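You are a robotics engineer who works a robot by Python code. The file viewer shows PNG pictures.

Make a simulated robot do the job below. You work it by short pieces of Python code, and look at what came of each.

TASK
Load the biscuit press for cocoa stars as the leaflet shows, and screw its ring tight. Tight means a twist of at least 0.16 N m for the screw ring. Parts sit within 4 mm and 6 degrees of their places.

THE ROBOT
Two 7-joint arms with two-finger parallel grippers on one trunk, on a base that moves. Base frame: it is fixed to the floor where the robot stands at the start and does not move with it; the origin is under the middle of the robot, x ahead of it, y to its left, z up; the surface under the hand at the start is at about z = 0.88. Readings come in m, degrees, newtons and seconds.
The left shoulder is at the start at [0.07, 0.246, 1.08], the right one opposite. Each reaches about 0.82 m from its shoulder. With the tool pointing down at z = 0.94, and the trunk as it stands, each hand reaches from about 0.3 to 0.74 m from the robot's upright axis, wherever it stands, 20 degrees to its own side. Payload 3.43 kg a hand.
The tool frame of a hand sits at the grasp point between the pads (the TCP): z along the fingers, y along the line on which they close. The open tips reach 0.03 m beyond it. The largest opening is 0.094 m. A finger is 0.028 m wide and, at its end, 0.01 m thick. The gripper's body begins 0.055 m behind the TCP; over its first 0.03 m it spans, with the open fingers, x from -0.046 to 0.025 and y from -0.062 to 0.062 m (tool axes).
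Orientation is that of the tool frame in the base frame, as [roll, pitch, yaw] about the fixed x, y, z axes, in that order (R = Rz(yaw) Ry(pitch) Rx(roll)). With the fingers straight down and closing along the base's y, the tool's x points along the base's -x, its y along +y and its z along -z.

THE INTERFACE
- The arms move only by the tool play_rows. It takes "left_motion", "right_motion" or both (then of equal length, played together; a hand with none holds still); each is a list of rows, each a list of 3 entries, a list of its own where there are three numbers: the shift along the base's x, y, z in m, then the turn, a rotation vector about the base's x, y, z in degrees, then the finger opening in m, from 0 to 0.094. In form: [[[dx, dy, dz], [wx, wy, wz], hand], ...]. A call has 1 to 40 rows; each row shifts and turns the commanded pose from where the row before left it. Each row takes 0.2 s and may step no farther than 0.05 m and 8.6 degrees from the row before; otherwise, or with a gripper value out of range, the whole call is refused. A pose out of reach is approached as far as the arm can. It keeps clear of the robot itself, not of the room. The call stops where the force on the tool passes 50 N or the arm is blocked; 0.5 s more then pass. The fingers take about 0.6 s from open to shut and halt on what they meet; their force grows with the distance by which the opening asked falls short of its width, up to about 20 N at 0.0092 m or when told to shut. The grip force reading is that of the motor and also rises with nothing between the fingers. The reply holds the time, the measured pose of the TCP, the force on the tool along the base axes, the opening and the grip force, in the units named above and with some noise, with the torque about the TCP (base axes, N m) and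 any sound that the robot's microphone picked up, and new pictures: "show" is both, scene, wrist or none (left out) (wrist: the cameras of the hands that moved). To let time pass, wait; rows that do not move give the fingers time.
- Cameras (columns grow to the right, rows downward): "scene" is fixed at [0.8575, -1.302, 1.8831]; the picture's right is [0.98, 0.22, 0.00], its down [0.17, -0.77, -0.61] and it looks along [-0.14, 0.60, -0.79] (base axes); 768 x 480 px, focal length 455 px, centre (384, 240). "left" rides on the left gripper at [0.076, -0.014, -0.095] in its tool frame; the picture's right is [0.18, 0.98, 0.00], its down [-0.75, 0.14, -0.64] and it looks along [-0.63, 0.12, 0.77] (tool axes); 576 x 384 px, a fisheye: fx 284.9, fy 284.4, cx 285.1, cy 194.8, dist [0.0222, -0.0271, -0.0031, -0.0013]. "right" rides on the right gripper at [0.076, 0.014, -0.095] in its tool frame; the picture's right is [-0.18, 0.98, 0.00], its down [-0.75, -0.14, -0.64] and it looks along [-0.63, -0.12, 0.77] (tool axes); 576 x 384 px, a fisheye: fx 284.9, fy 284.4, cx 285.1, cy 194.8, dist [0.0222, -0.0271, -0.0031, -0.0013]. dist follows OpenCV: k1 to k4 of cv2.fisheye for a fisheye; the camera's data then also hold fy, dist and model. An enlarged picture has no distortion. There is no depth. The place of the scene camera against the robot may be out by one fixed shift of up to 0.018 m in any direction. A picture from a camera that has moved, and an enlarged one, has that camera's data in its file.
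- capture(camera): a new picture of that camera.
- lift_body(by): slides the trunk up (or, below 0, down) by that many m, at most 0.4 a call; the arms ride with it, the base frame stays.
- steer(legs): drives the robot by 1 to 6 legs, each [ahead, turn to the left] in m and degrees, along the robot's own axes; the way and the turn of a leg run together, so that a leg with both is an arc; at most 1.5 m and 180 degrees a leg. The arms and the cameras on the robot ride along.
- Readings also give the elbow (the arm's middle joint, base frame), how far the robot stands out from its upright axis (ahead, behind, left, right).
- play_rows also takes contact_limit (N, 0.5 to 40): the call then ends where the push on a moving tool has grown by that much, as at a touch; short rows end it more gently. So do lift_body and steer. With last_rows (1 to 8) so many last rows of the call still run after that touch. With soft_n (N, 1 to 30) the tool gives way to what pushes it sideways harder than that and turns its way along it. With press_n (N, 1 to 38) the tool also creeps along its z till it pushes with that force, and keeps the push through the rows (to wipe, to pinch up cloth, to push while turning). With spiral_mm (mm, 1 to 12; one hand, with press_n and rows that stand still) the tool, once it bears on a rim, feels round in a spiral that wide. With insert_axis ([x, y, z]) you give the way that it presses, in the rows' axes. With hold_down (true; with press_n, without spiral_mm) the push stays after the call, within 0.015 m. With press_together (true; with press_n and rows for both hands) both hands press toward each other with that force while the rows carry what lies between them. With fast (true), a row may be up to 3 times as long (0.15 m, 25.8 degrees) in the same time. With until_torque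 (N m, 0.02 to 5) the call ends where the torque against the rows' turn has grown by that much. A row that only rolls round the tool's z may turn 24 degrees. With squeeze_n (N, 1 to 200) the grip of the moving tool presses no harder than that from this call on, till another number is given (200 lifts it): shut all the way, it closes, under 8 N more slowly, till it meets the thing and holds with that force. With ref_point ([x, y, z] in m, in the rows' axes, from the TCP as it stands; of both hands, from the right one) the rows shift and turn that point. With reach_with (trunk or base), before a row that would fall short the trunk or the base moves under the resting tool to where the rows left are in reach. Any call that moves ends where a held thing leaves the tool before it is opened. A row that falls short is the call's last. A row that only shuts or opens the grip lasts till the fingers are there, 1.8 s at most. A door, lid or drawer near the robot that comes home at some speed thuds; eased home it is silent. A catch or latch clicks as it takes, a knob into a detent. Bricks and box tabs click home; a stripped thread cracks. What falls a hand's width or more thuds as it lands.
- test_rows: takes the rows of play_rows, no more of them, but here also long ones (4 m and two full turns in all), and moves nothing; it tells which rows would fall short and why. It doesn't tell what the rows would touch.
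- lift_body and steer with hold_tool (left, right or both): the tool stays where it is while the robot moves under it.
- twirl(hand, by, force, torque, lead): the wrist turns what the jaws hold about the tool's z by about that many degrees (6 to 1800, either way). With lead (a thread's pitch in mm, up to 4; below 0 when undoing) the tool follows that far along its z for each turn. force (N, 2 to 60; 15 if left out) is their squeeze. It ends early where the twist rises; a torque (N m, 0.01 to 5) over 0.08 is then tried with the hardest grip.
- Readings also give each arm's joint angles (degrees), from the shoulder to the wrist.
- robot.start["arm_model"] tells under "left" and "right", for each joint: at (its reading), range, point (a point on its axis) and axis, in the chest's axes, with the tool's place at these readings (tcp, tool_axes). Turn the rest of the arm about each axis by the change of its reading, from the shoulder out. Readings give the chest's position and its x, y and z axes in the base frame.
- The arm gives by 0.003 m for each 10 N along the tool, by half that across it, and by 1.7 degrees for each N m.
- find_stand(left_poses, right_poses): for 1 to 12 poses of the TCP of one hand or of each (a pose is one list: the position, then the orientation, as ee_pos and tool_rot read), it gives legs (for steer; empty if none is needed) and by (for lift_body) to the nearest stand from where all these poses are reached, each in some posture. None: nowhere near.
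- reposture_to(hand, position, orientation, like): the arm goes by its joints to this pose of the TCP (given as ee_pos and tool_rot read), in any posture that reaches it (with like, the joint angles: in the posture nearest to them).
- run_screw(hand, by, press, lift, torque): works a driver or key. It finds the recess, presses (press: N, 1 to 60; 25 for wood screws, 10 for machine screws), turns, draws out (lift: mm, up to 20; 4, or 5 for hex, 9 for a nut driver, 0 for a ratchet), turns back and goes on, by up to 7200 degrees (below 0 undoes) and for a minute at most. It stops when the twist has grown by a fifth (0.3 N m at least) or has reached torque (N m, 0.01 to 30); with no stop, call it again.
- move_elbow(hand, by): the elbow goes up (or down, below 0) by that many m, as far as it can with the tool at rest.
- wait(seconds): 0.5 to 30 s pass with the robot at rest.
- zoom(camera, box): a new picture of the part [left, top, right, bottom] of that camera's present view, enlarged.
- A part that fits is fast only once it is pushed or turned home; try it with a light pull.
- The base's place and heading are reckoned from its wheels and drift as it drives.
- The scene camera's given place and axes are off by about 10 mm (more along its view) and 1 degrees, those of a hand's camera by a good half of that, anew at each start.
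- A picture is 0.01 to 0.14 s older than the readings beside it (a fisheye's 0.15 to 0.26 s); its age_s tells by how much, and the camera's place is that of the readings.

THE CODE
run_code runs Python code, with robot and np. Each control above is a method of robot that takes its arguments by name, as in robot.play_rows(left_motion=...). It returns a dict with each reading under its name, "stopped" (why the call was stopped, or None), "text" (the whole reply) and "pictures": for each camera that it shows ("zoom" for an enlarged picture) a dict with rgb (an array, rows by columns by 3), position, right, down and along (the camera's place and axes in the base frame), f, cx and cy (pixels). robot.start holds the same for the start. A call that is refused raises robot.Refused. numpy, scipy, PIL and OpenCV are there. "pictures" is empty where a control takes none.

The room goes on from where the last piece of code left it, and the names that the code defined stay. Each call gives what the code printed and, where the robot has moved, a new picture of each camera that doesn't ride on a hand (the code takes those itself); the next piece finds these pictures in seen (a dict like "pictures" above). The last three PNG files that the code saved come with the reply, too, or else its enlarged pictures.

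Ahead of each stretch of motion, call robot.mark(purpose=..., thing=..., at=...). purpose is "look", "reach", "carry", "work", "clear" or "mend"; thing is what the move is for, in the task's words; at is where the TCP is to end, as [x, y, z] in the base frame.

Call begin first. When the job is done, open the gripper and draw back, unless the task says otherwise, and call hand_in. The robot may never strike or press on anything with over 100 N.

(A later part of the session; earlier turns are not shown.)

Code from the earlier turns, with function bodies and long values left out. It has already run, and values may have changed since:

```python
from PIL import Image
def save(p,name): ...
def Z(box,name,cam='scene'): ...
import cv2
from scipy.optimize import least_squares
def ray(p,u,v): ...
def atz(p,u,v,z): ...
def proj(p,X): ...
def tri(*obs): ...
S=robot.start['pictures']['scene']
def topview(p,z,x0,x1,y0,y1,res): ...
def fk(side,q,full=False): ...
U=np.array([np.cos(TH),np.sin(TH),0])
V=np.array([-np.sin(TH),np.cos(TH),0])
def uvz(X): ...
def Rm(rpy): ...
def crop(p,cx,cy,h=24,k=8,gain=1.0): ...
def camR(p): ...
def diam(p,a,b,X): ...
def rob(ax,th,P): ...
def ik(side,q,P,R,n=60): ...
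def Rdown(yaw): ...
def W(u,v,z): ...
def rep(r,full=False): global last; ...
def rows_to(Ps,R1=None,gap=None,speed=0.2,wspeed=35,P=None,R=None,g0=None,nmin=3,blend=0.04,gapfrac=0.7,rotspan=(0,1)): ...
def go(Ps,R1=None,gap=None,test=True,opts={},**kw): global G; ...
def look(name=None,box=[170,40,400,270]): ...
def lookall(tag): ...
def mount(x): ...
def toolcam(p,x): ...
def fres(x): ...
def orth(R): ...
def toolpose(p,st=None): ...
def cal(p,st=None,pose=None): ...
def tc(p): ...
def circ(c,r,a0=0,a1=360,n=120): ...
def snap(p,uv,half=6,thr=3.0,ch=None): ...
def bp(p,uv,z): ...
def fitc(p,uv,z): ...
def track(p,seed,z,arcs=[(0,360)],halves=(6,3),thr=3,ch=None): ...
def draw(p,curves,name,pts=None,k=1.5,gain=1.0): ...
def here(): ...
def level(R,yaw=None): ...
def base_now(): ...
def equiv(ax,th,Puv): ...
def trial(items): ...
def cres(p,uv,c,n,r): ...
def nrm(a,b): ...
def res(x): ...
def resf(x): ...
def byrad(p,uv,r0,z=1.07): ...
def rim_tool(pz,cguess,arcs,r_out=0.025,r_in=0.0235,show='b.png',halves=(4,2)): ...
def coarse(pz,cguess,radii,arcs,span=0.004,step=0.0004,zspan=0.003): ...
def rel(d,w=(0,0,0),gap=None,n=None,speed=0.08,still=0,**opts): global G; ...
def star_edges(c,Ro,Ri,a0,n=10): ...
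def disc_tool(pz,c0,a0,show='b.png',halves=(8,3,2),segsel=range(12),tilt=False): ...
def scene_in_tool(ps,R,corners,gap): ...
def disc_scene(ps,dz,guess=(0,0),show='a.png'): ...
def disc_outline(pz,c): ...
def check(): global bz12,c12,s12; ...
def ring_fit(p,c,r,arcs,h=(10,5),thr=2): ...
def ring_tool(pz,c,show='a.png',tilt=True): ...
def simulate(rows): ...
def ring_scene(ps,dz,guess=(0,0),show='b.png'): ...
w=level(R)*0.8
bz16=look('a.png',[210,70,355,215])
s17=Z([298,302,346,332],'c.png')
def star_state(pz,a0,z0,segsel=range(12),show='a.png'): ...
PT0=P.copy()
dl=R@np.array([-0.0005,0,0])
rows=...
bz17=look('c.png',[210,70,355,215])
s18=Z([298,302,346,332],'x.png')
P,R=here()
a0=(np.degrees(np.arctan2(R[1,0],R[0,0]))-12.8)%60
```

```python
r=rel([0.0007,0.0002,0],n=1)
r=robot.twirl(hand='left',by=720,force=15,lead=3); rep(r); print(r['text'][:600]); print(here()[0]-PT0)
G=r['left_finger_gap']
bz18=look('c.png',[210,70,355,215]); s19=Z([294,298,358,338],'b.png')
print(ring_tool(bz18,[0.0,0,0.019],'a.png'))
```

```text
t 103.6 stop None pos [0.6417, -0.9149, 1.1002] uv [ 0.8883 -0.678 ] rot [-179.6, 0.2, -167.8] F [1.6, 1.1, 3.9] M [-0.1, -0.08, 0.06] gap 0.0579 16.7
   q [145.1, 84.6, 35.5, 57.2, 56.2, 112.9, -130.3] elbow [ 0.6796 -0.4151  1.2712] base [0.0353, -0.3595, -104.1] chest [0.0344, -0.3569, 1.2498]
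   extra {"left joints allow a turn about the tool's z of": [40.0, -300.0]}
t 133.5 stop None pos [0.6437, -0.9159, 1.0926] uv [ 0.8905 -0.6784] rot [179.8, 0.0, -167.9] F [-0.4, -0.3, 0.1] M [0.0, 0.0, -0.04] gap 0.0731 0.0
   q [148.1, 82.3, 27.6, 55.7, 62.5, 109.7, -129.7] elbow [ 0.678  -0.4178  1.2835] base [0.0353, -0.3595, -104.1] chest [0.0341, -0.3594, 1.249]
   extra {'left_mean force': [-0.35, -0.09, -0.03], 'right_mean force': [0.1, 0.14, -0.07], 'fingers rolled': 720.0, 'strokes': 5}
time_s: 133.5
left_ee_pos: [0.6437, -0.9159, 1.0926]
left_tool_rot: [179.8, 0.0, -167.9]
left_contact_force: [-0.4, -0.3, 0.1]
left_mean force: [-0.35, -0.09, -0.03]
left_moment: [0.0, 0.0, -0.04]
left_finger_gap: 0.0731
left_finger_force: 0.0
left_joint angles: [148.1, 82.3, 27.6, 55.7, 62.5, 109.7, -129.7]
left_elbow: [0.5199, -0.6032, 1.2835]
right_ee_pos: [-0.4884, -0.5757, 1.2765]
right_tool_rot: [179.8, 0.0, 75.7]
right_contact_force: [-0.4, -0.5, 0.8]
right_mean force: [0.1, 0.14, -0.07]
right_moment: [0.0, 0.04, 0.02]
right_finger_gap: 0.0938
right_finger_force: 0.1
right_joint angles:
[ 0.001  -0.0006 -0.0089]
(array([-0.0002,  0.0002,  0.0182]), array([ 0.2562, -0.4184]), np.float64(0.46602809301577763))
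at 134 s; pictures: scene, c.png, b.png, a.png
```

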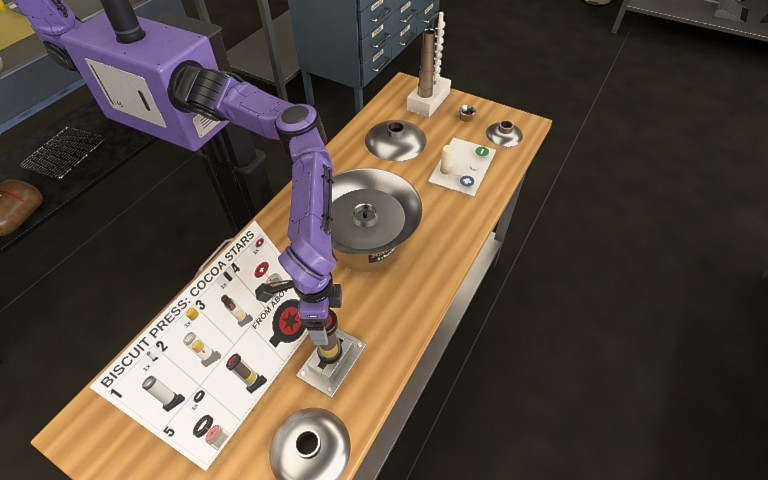

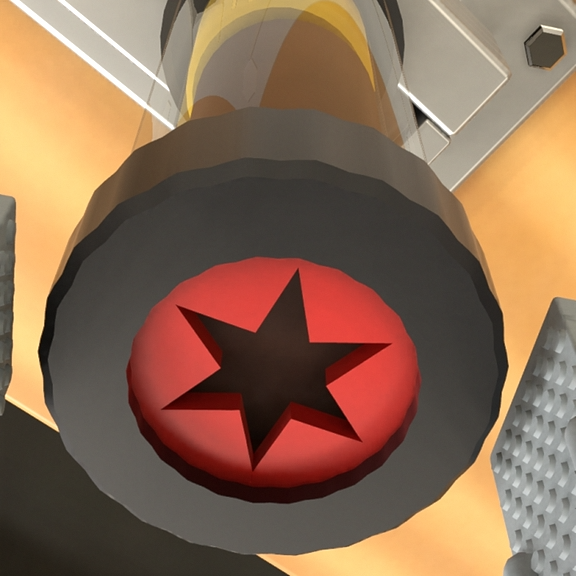

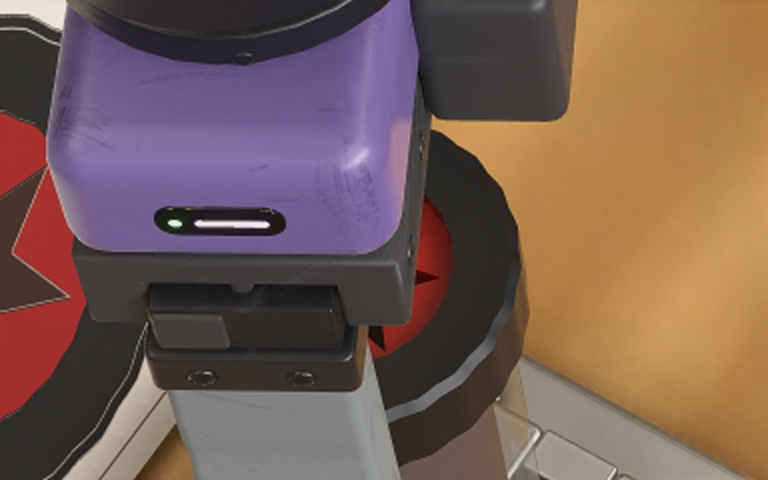

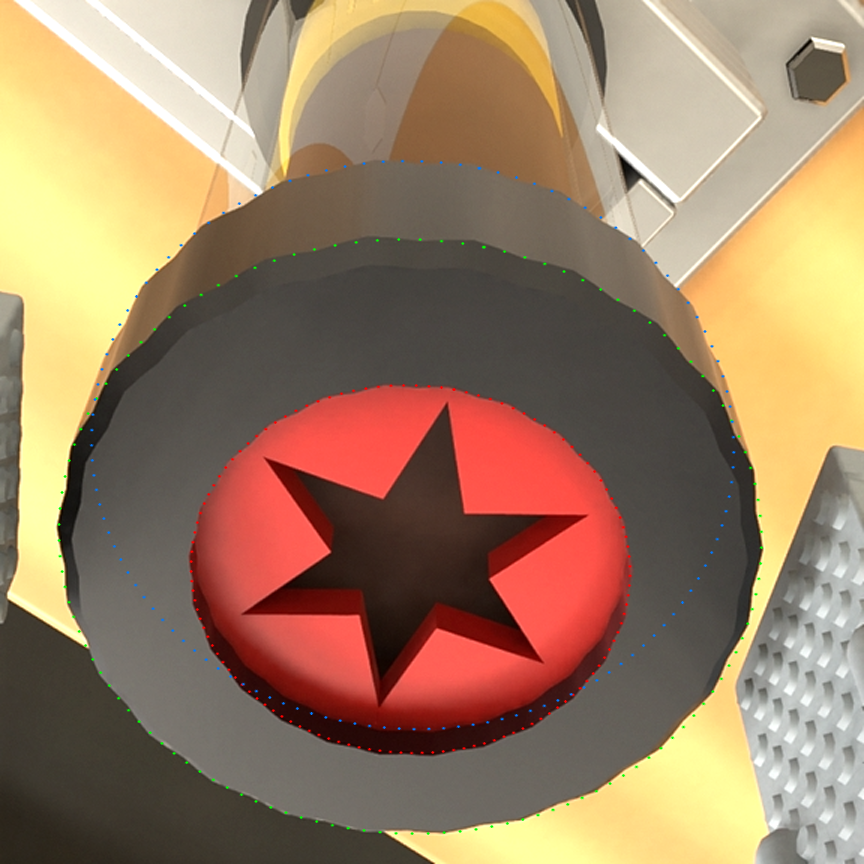

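```python
print('before',star_state(bz18,60.5,0.0238,show=None))
r=robot.twirl(hand='left',by=400,force=15,lead=3,torque=0.24); rep(r); print(r['text'][-500:]); print(here()[0]-PT0)
G=r['left_finger_gap']
bz19=look('c.png',[210,70,355,215]); s20=Z([294,298,358,338],'b.png')
print(ring_tool(bz19,[0.0,0,0.0185],None))
P,R=here(); a0=(np.degrees(np.arctan2(R[1,0],R[0,0]))-11.7)%60; print(a0); print(star_state(bz19,a0,0.022))
```

```text
before (array([-0.0054,  0.0004,  0.033 , 62.4828]), np.float64(1.138915667176263), 52)
t 143.8 stop the twist at the wrist rose to the torque asked for pos [0.6441, -0.9155, 1.0921] uv [ 0.8908 -0.6779] rot [179.9, 0.3, 8.1] F [-0.4, -0.4, -0.3] M [0.04, -0.01, -0.02] gap 0.0733 0.1
   q [142.5, 83.8, 35.7, 55.7, 59.3, 111.2, 45.5] elbow [ 0.6795 -0.4191  1.2706] base [0.0353, -0.3595, -104.1] chest [0.034, -0.3594, 1.249]
   extra {'left_mean force': [0.18, -0.04, 0.12], 'right_mean force': [0.55, -0.31, -0.18], 'fingers rolled': 3.0, 'strokes': 2}
er_gap: 0.0938
right_finger_force: 0.0
right_joint angles: [169.4, -15.6, -50.5, 111.0, 45.2, -89.6, -28.2]
right_elbow: [-0.1874, -0.4485, 1.5269]
trunk travel left (down, up): [-0.83, 0.01]
robot x, y, heading: [0.0353, -0.3595, -104.1]
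stands out: [0.449, 0.272, 0.82, 0.517]
chest position: [0.034, -0.3594, 1.249]
chest axes: [[-0.2432, -0.97, -0.0001], [0.97, -0.2432, -0.0002], [0.0001, -0.0002, 1.0]]
fingers rolled: 3.0
strokes: 2
stopped: the twist at the wrist rose to the torque asked for
[ 0.001  -0.0011 -0.0099]
(array([-0.0005,  0.0001,  0.0176]), array([ 0.5486, -0.002 ]), np.float64(0.5085654160252168))
56.41946080759665
(array([-0.0019,  0.0003,  0.0234, 54.4505]), np.float64(0.8149013660933238), 120)
at 144 s; pictures: scene, c.png, b.png, a.png
```

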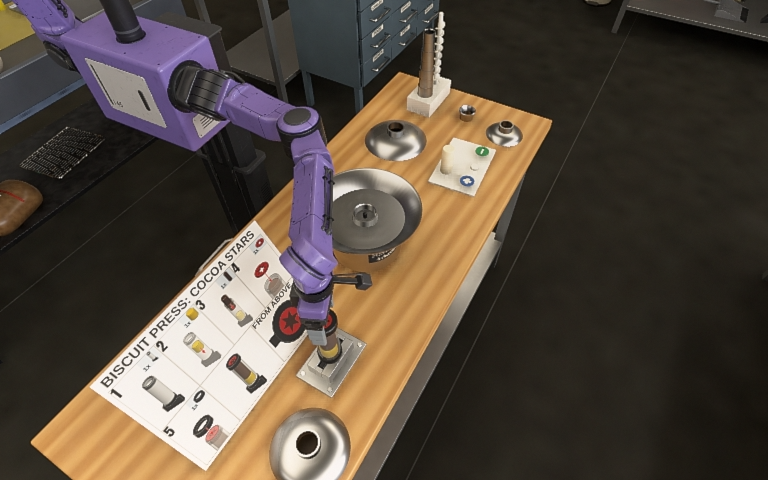

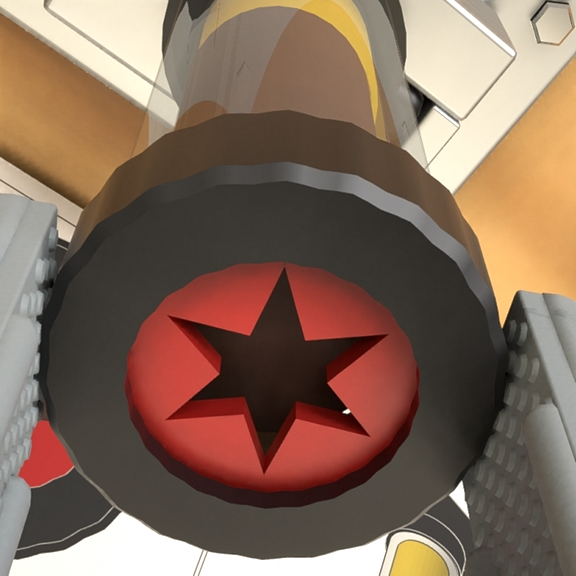

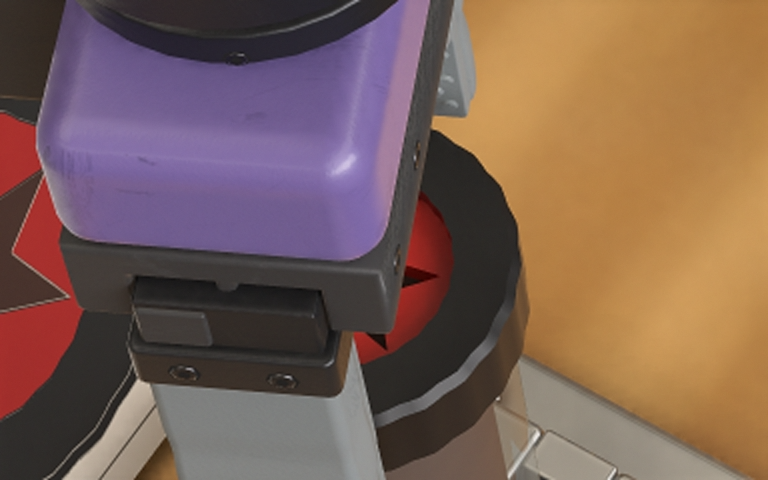

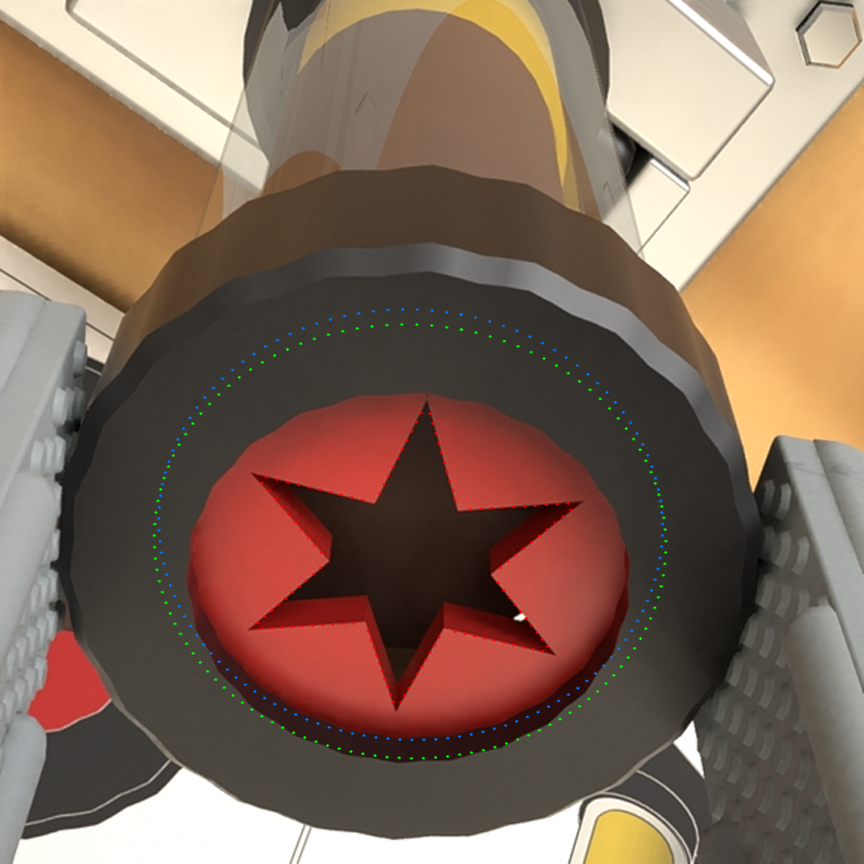

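```python
x18,e18,n18=disc_tool(bz18,[-0.001,0.0004,0.024],60.8,show=None,halves=(6,3,2)); print(x18,e18,n18)
x19,e19,n19=disc_tool(bz19,[-0.0019,0.0003,0.0234],54.4,show=None,halves=(6,3,2)); print(x19,e19,n19)
def hole(pz,c):
    p=tc(pz); c=np.array(c,float); n=nrm(np.radians(-0.35),0)
    for h in (6,4):
        u=np.vstack([snap(p,proj(p,circ(c,0.0185,-80,80,70)),h,2)]); u2=snap(p,proj(p,circ(c,0.0185,125,235,60)),h,1); u3=snap(p,proj(p,circ(c+n*0.003,0.0185,130,230,60)),h,2,ch=[0.7,-0.7,0])
        f=least_squares(lambda x:np.r_[cres(p,u,x[:3],n,0.0185),cres(p,u2,x[:3],n,0.0185),cres(p,u3,x[:3]+n*x[3],n,0.0185)]/2e-4,np.r_[c,0.003],x_scale=1e-3,loss='soft_l1'); c=f.x[:3]
    return f.x
h18=hole(bz18,[-0.0002,0.0002,0.0182]); h19=hole(bz19,[-0.0005,0.0001,0.0176]); print(h18,h19)
o=tc(bz18)['position']
for dz in (0.003,0.0035,0.004,0.0045,0.005):
    a=o+(x18[:3]-o)*(h18[2]+dz-o[2])/(x18[2]-o[2])-h18[:3]; b=o+(x19[:3]-o)*(h19[2]+dz-o[2])/(x19[2]-o[2])-h19[:3]
    print(dz,a,b,'sum',(a+b)[:2])
Image.fromarray(np.hstack([crop(s19,440,330,h=120,k=3,gain=1.5),crop(s20,440,330,h=120,k=3,gain=1.5)])).save('a.png')
Z([280,300,380,380],'b.png'); Z([220,348,272,396],'c.png');
```

```text
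[-0.0021  0.0004  0.0241 60.2693  0.     -0.    ] 0.818267129836024 120
[-0.0018  0.0003  0.0233 54.434   0.     -0.    ] 0.8220853604110051 120
[-0.0002  0.0002  0.0179  0.0035] [-0.0006  0.0001  0.0173  0.0036]
0.003 [ 0.0002 -0.0001  0.003 ] [ 0.0007 -0.      0.003 ] sum [ 0.0008 -0.0001]
0.0035 [-0.0002 -0.      0.0035] [0.0004 0.     0.0035] sum [ 0.0002 -0.    ]
0.004 [-0.0005  0.      0.004 ] [0.     0.0001 0.004 ] sum [-0.0005  0.0001]
0.0045 [-0.0008  0.0001  0.0045] [-0.0003  0.0001  0.0045] sum [-0.0011  0.0002]
0.005 [-0.0011  0.0001  0.005 ] [-0.0006  0.0002  0.005 ] sum [-0.0017  0.0003]
at 144 s; pictures: a.png, b.png, c.png
```

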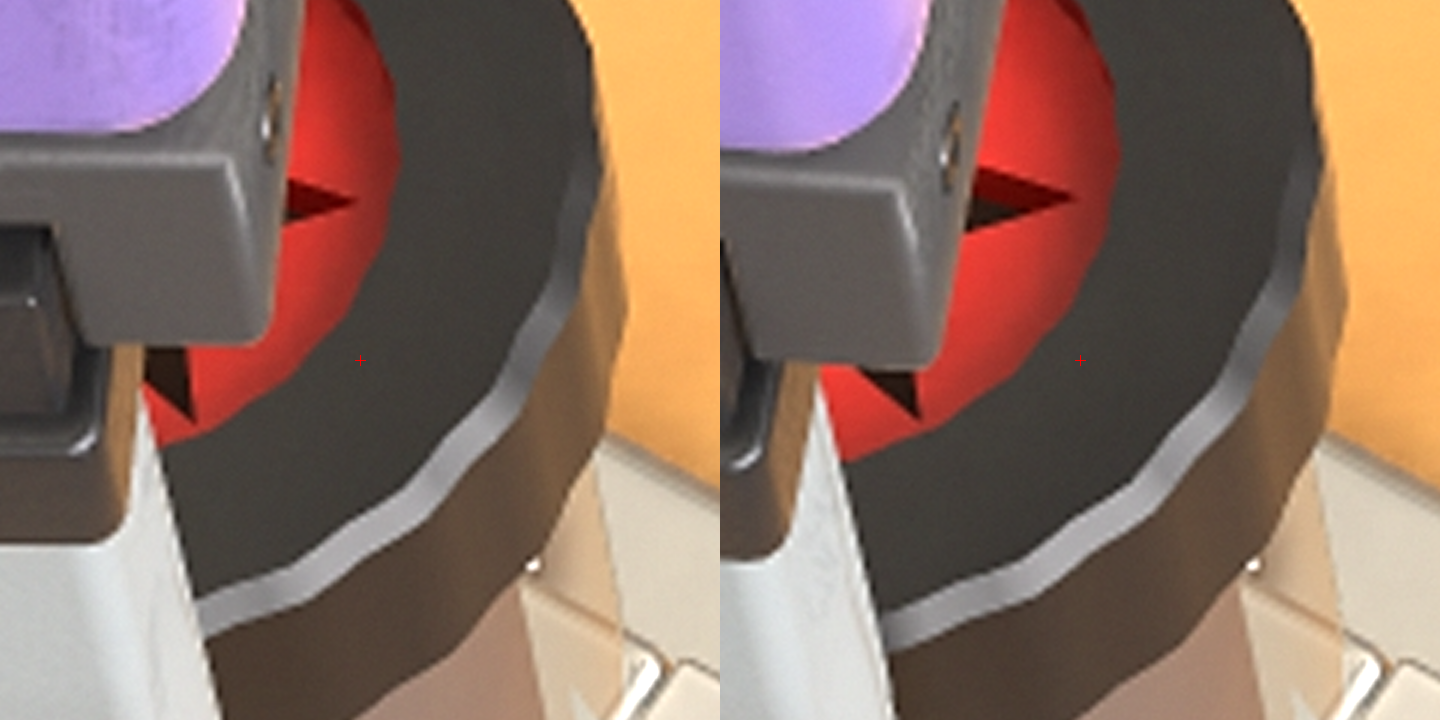

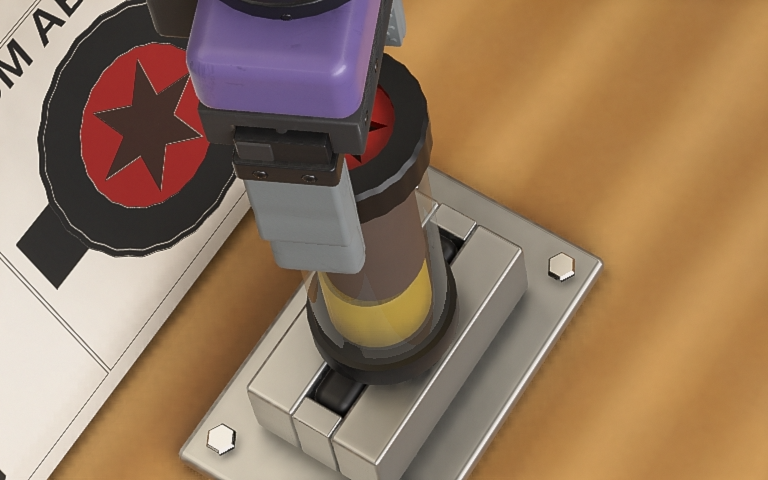

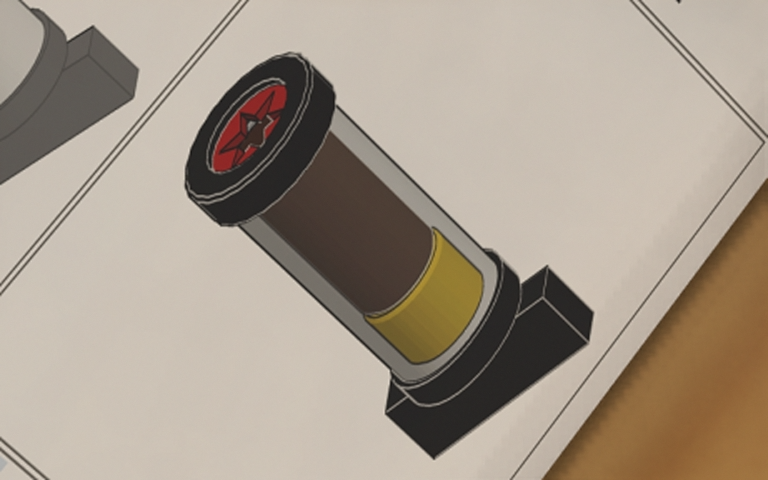

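```python
P,R=here()
robot.mark(purpose='work',thing='screw ring',at=[float(x) for x in P])
r=rel([0,0,0],gap=0.0,n=1,still=2,squeeze_n=20)
bz20=look('a.png',[210,70,355,215])
r=rep(robot.play_rows(left_motion=[[[0,0,0],[0,0,-0.6],0.0]]*36,until_torque=0.2))
bz21=look('b.png',[210,70,355,215]); print([l for l in r['text'].split('\n') if 'sound' in l or 'stop' in l])
for b in (bz20,bz21): print(disc_tool(b,[-0.0019,0.0003,0.0234],54.4 if b is bz20 else 54.4+(r['left_tool_rot'][2]-8.1),show=None,halves=(10,5,3,2))[0])
```

```text
t 144.8 stop None pos [0.6444, -0.9154, 1.0925] uv [ 0.891  -0.6777] rot [179.9, 0.4, 8.1] F [0.0, 0.1, 0.2] M [-0.01, 0.0, -0.02] gap 0.058 20.2
   q [142.4, 83.6, 35.7, 55.5, 59.5, 111.2, 45.5] elbow [ 0.6777 -0.4128  1.2735] base [0.0353, -0.3595, -104.1] chest [0.034, -0.3592, 1.249]
   extra {'left_mean force': [-0.06, 0.66, 0.47], 'right_mean force': [-0.09, -0.12, -0.37], "left joints allow a turn about the tool's z of": [220.0, -120.0]}
t 146.1 stop stopped in row 5 (left hand): the torque grew by the amount asked; the commanded pose is now the measured one pos [0.6441, -0.9153, 1.0925] uv [ 0.8907 -0.6777] rot [180.0, 0.1, 6.9] F [0.1, 1.5, -0.3] M [-0.01, 0.0, 0.01] gap 0.058 19.8
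   q [142.7, 83.8, 35.6, 55.8, 59.2, 111.2, 44.4] elbow [ 0.6806 -0.4175  1.2736] base [0.0353, -0.3595, -104.1] chest [0.034, -0.3592, 1.249]
   extra {"left joints allow a turn about the tool's z of": [220.0, -120.0], 'stopped in row 5 (left hand)': 'the torque grew by the amount asked; the commanded pose is now the measured one'}
['stopped in row 5 (left hand): the torque grew by the amount asked; the commanded pose is now the measured one']
[-0.002   0.0003  0.0235 54.838   0.      0.    ]
[-0.002   0.0003  0.0235 54.6785  0.     -0.    ]
at 146 s; pictures: scene, a.png, b.png
```

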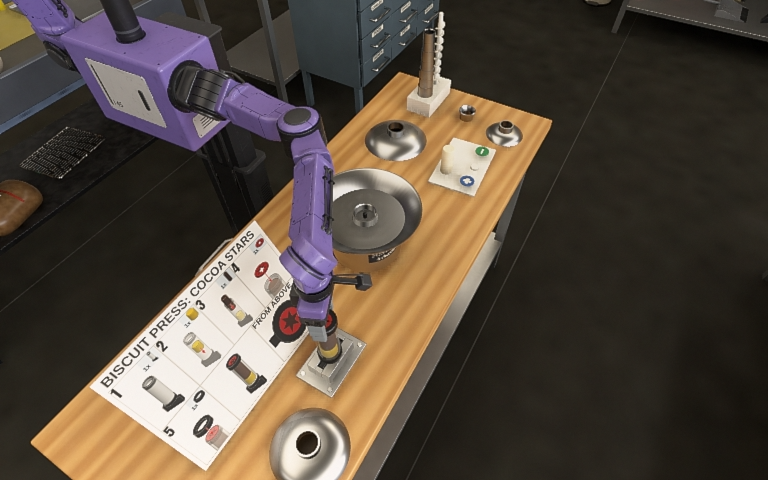

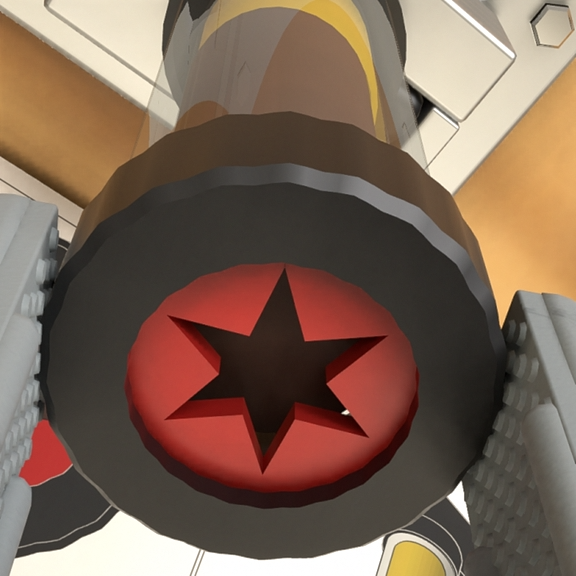

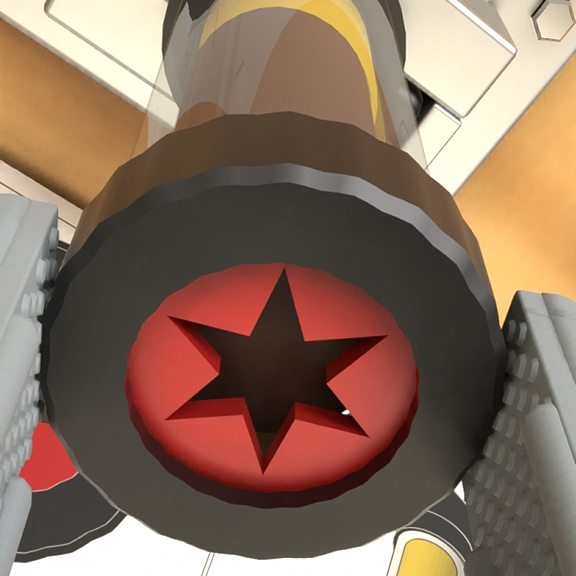

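```python
P,R=here()
end=P+np.array([0,0,0.12])-0.06*U+0.09*V
robot.mark(purpose='clear',thing='biscuit press',at=[float(x) for x in end])
rows=[[[0,0,0],[0,0,0],0.08]]+rows_to([P+[0,0,0.075],end],None,0.08,speed=0.16,P=P,blend=0.035)+[[[0,0,0],[0,0,0],0.08]]
t=robot.test_rows(left_motion=rows)['text']; print(t)
r=rep(robot.play_rows(left_motion=rows,squeeze_n=200)); G=0.08
sf=Z([280,300,380,380],'a.png'); sf2=Z([296,303,352,338],'b.png')
a=np.asarray(S['rgb']).astype(np.uint8); b=np.asarray(robot.capture(camera='scene')['pictures']['scene']['rgb']).astype(np.uint8)
Image.fromarray(np.clip(cv2.absdiff(a,b).astype(int)*3,0,255).astype(np.uint8)).save('c.png')
```

```text
every row is in reach
t 148.9 stop None pos [0.6127, -0.8106, 1.2139] uv [ 0.8291 -0.5874] rot [179.9, 0.1, 6.9] F [-0.1, 1.3, -0.2] M [0.0, -0.01, 0.03] gap 0.0803 0.1
   q [104.6, 102.8, 104.8, 83.3, 8.0, 164.6, 14.5] elbow [ 0.6788 -0.3312  1.2505] base [0.0353, -0.3595, -104.1] chest [0.034, -0.3589, 1.252]
   extra {"left joints allow a turn about the tool's z of": [210.0, -150.0]}
at 149 s; pictures: scene, a.png, b.png, c.png
```

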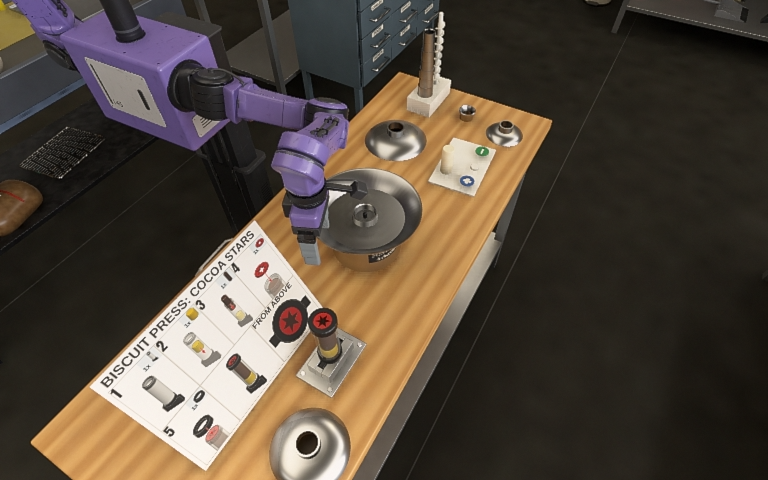

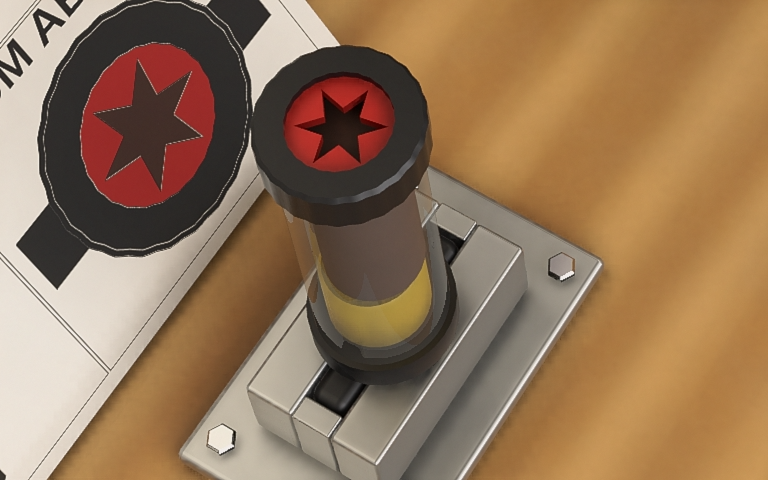

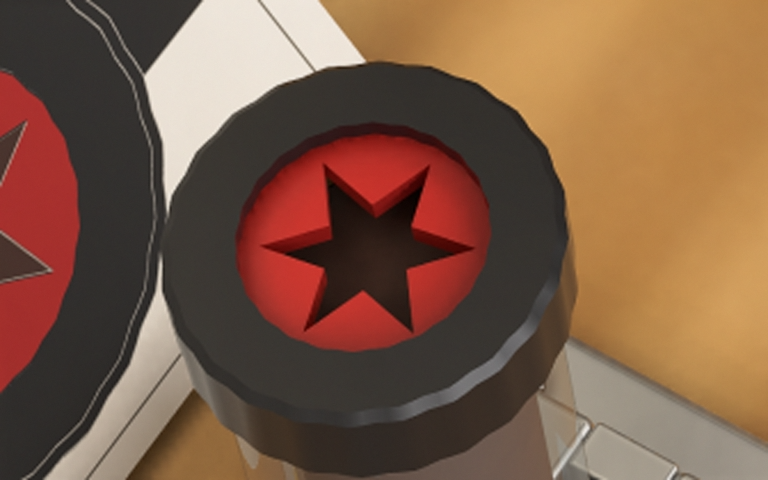

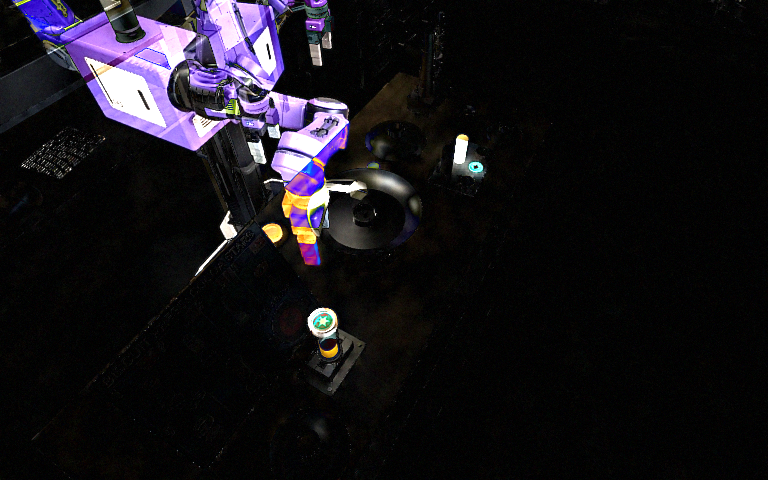

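Request:
hand_in()

```text
Handed in.
```

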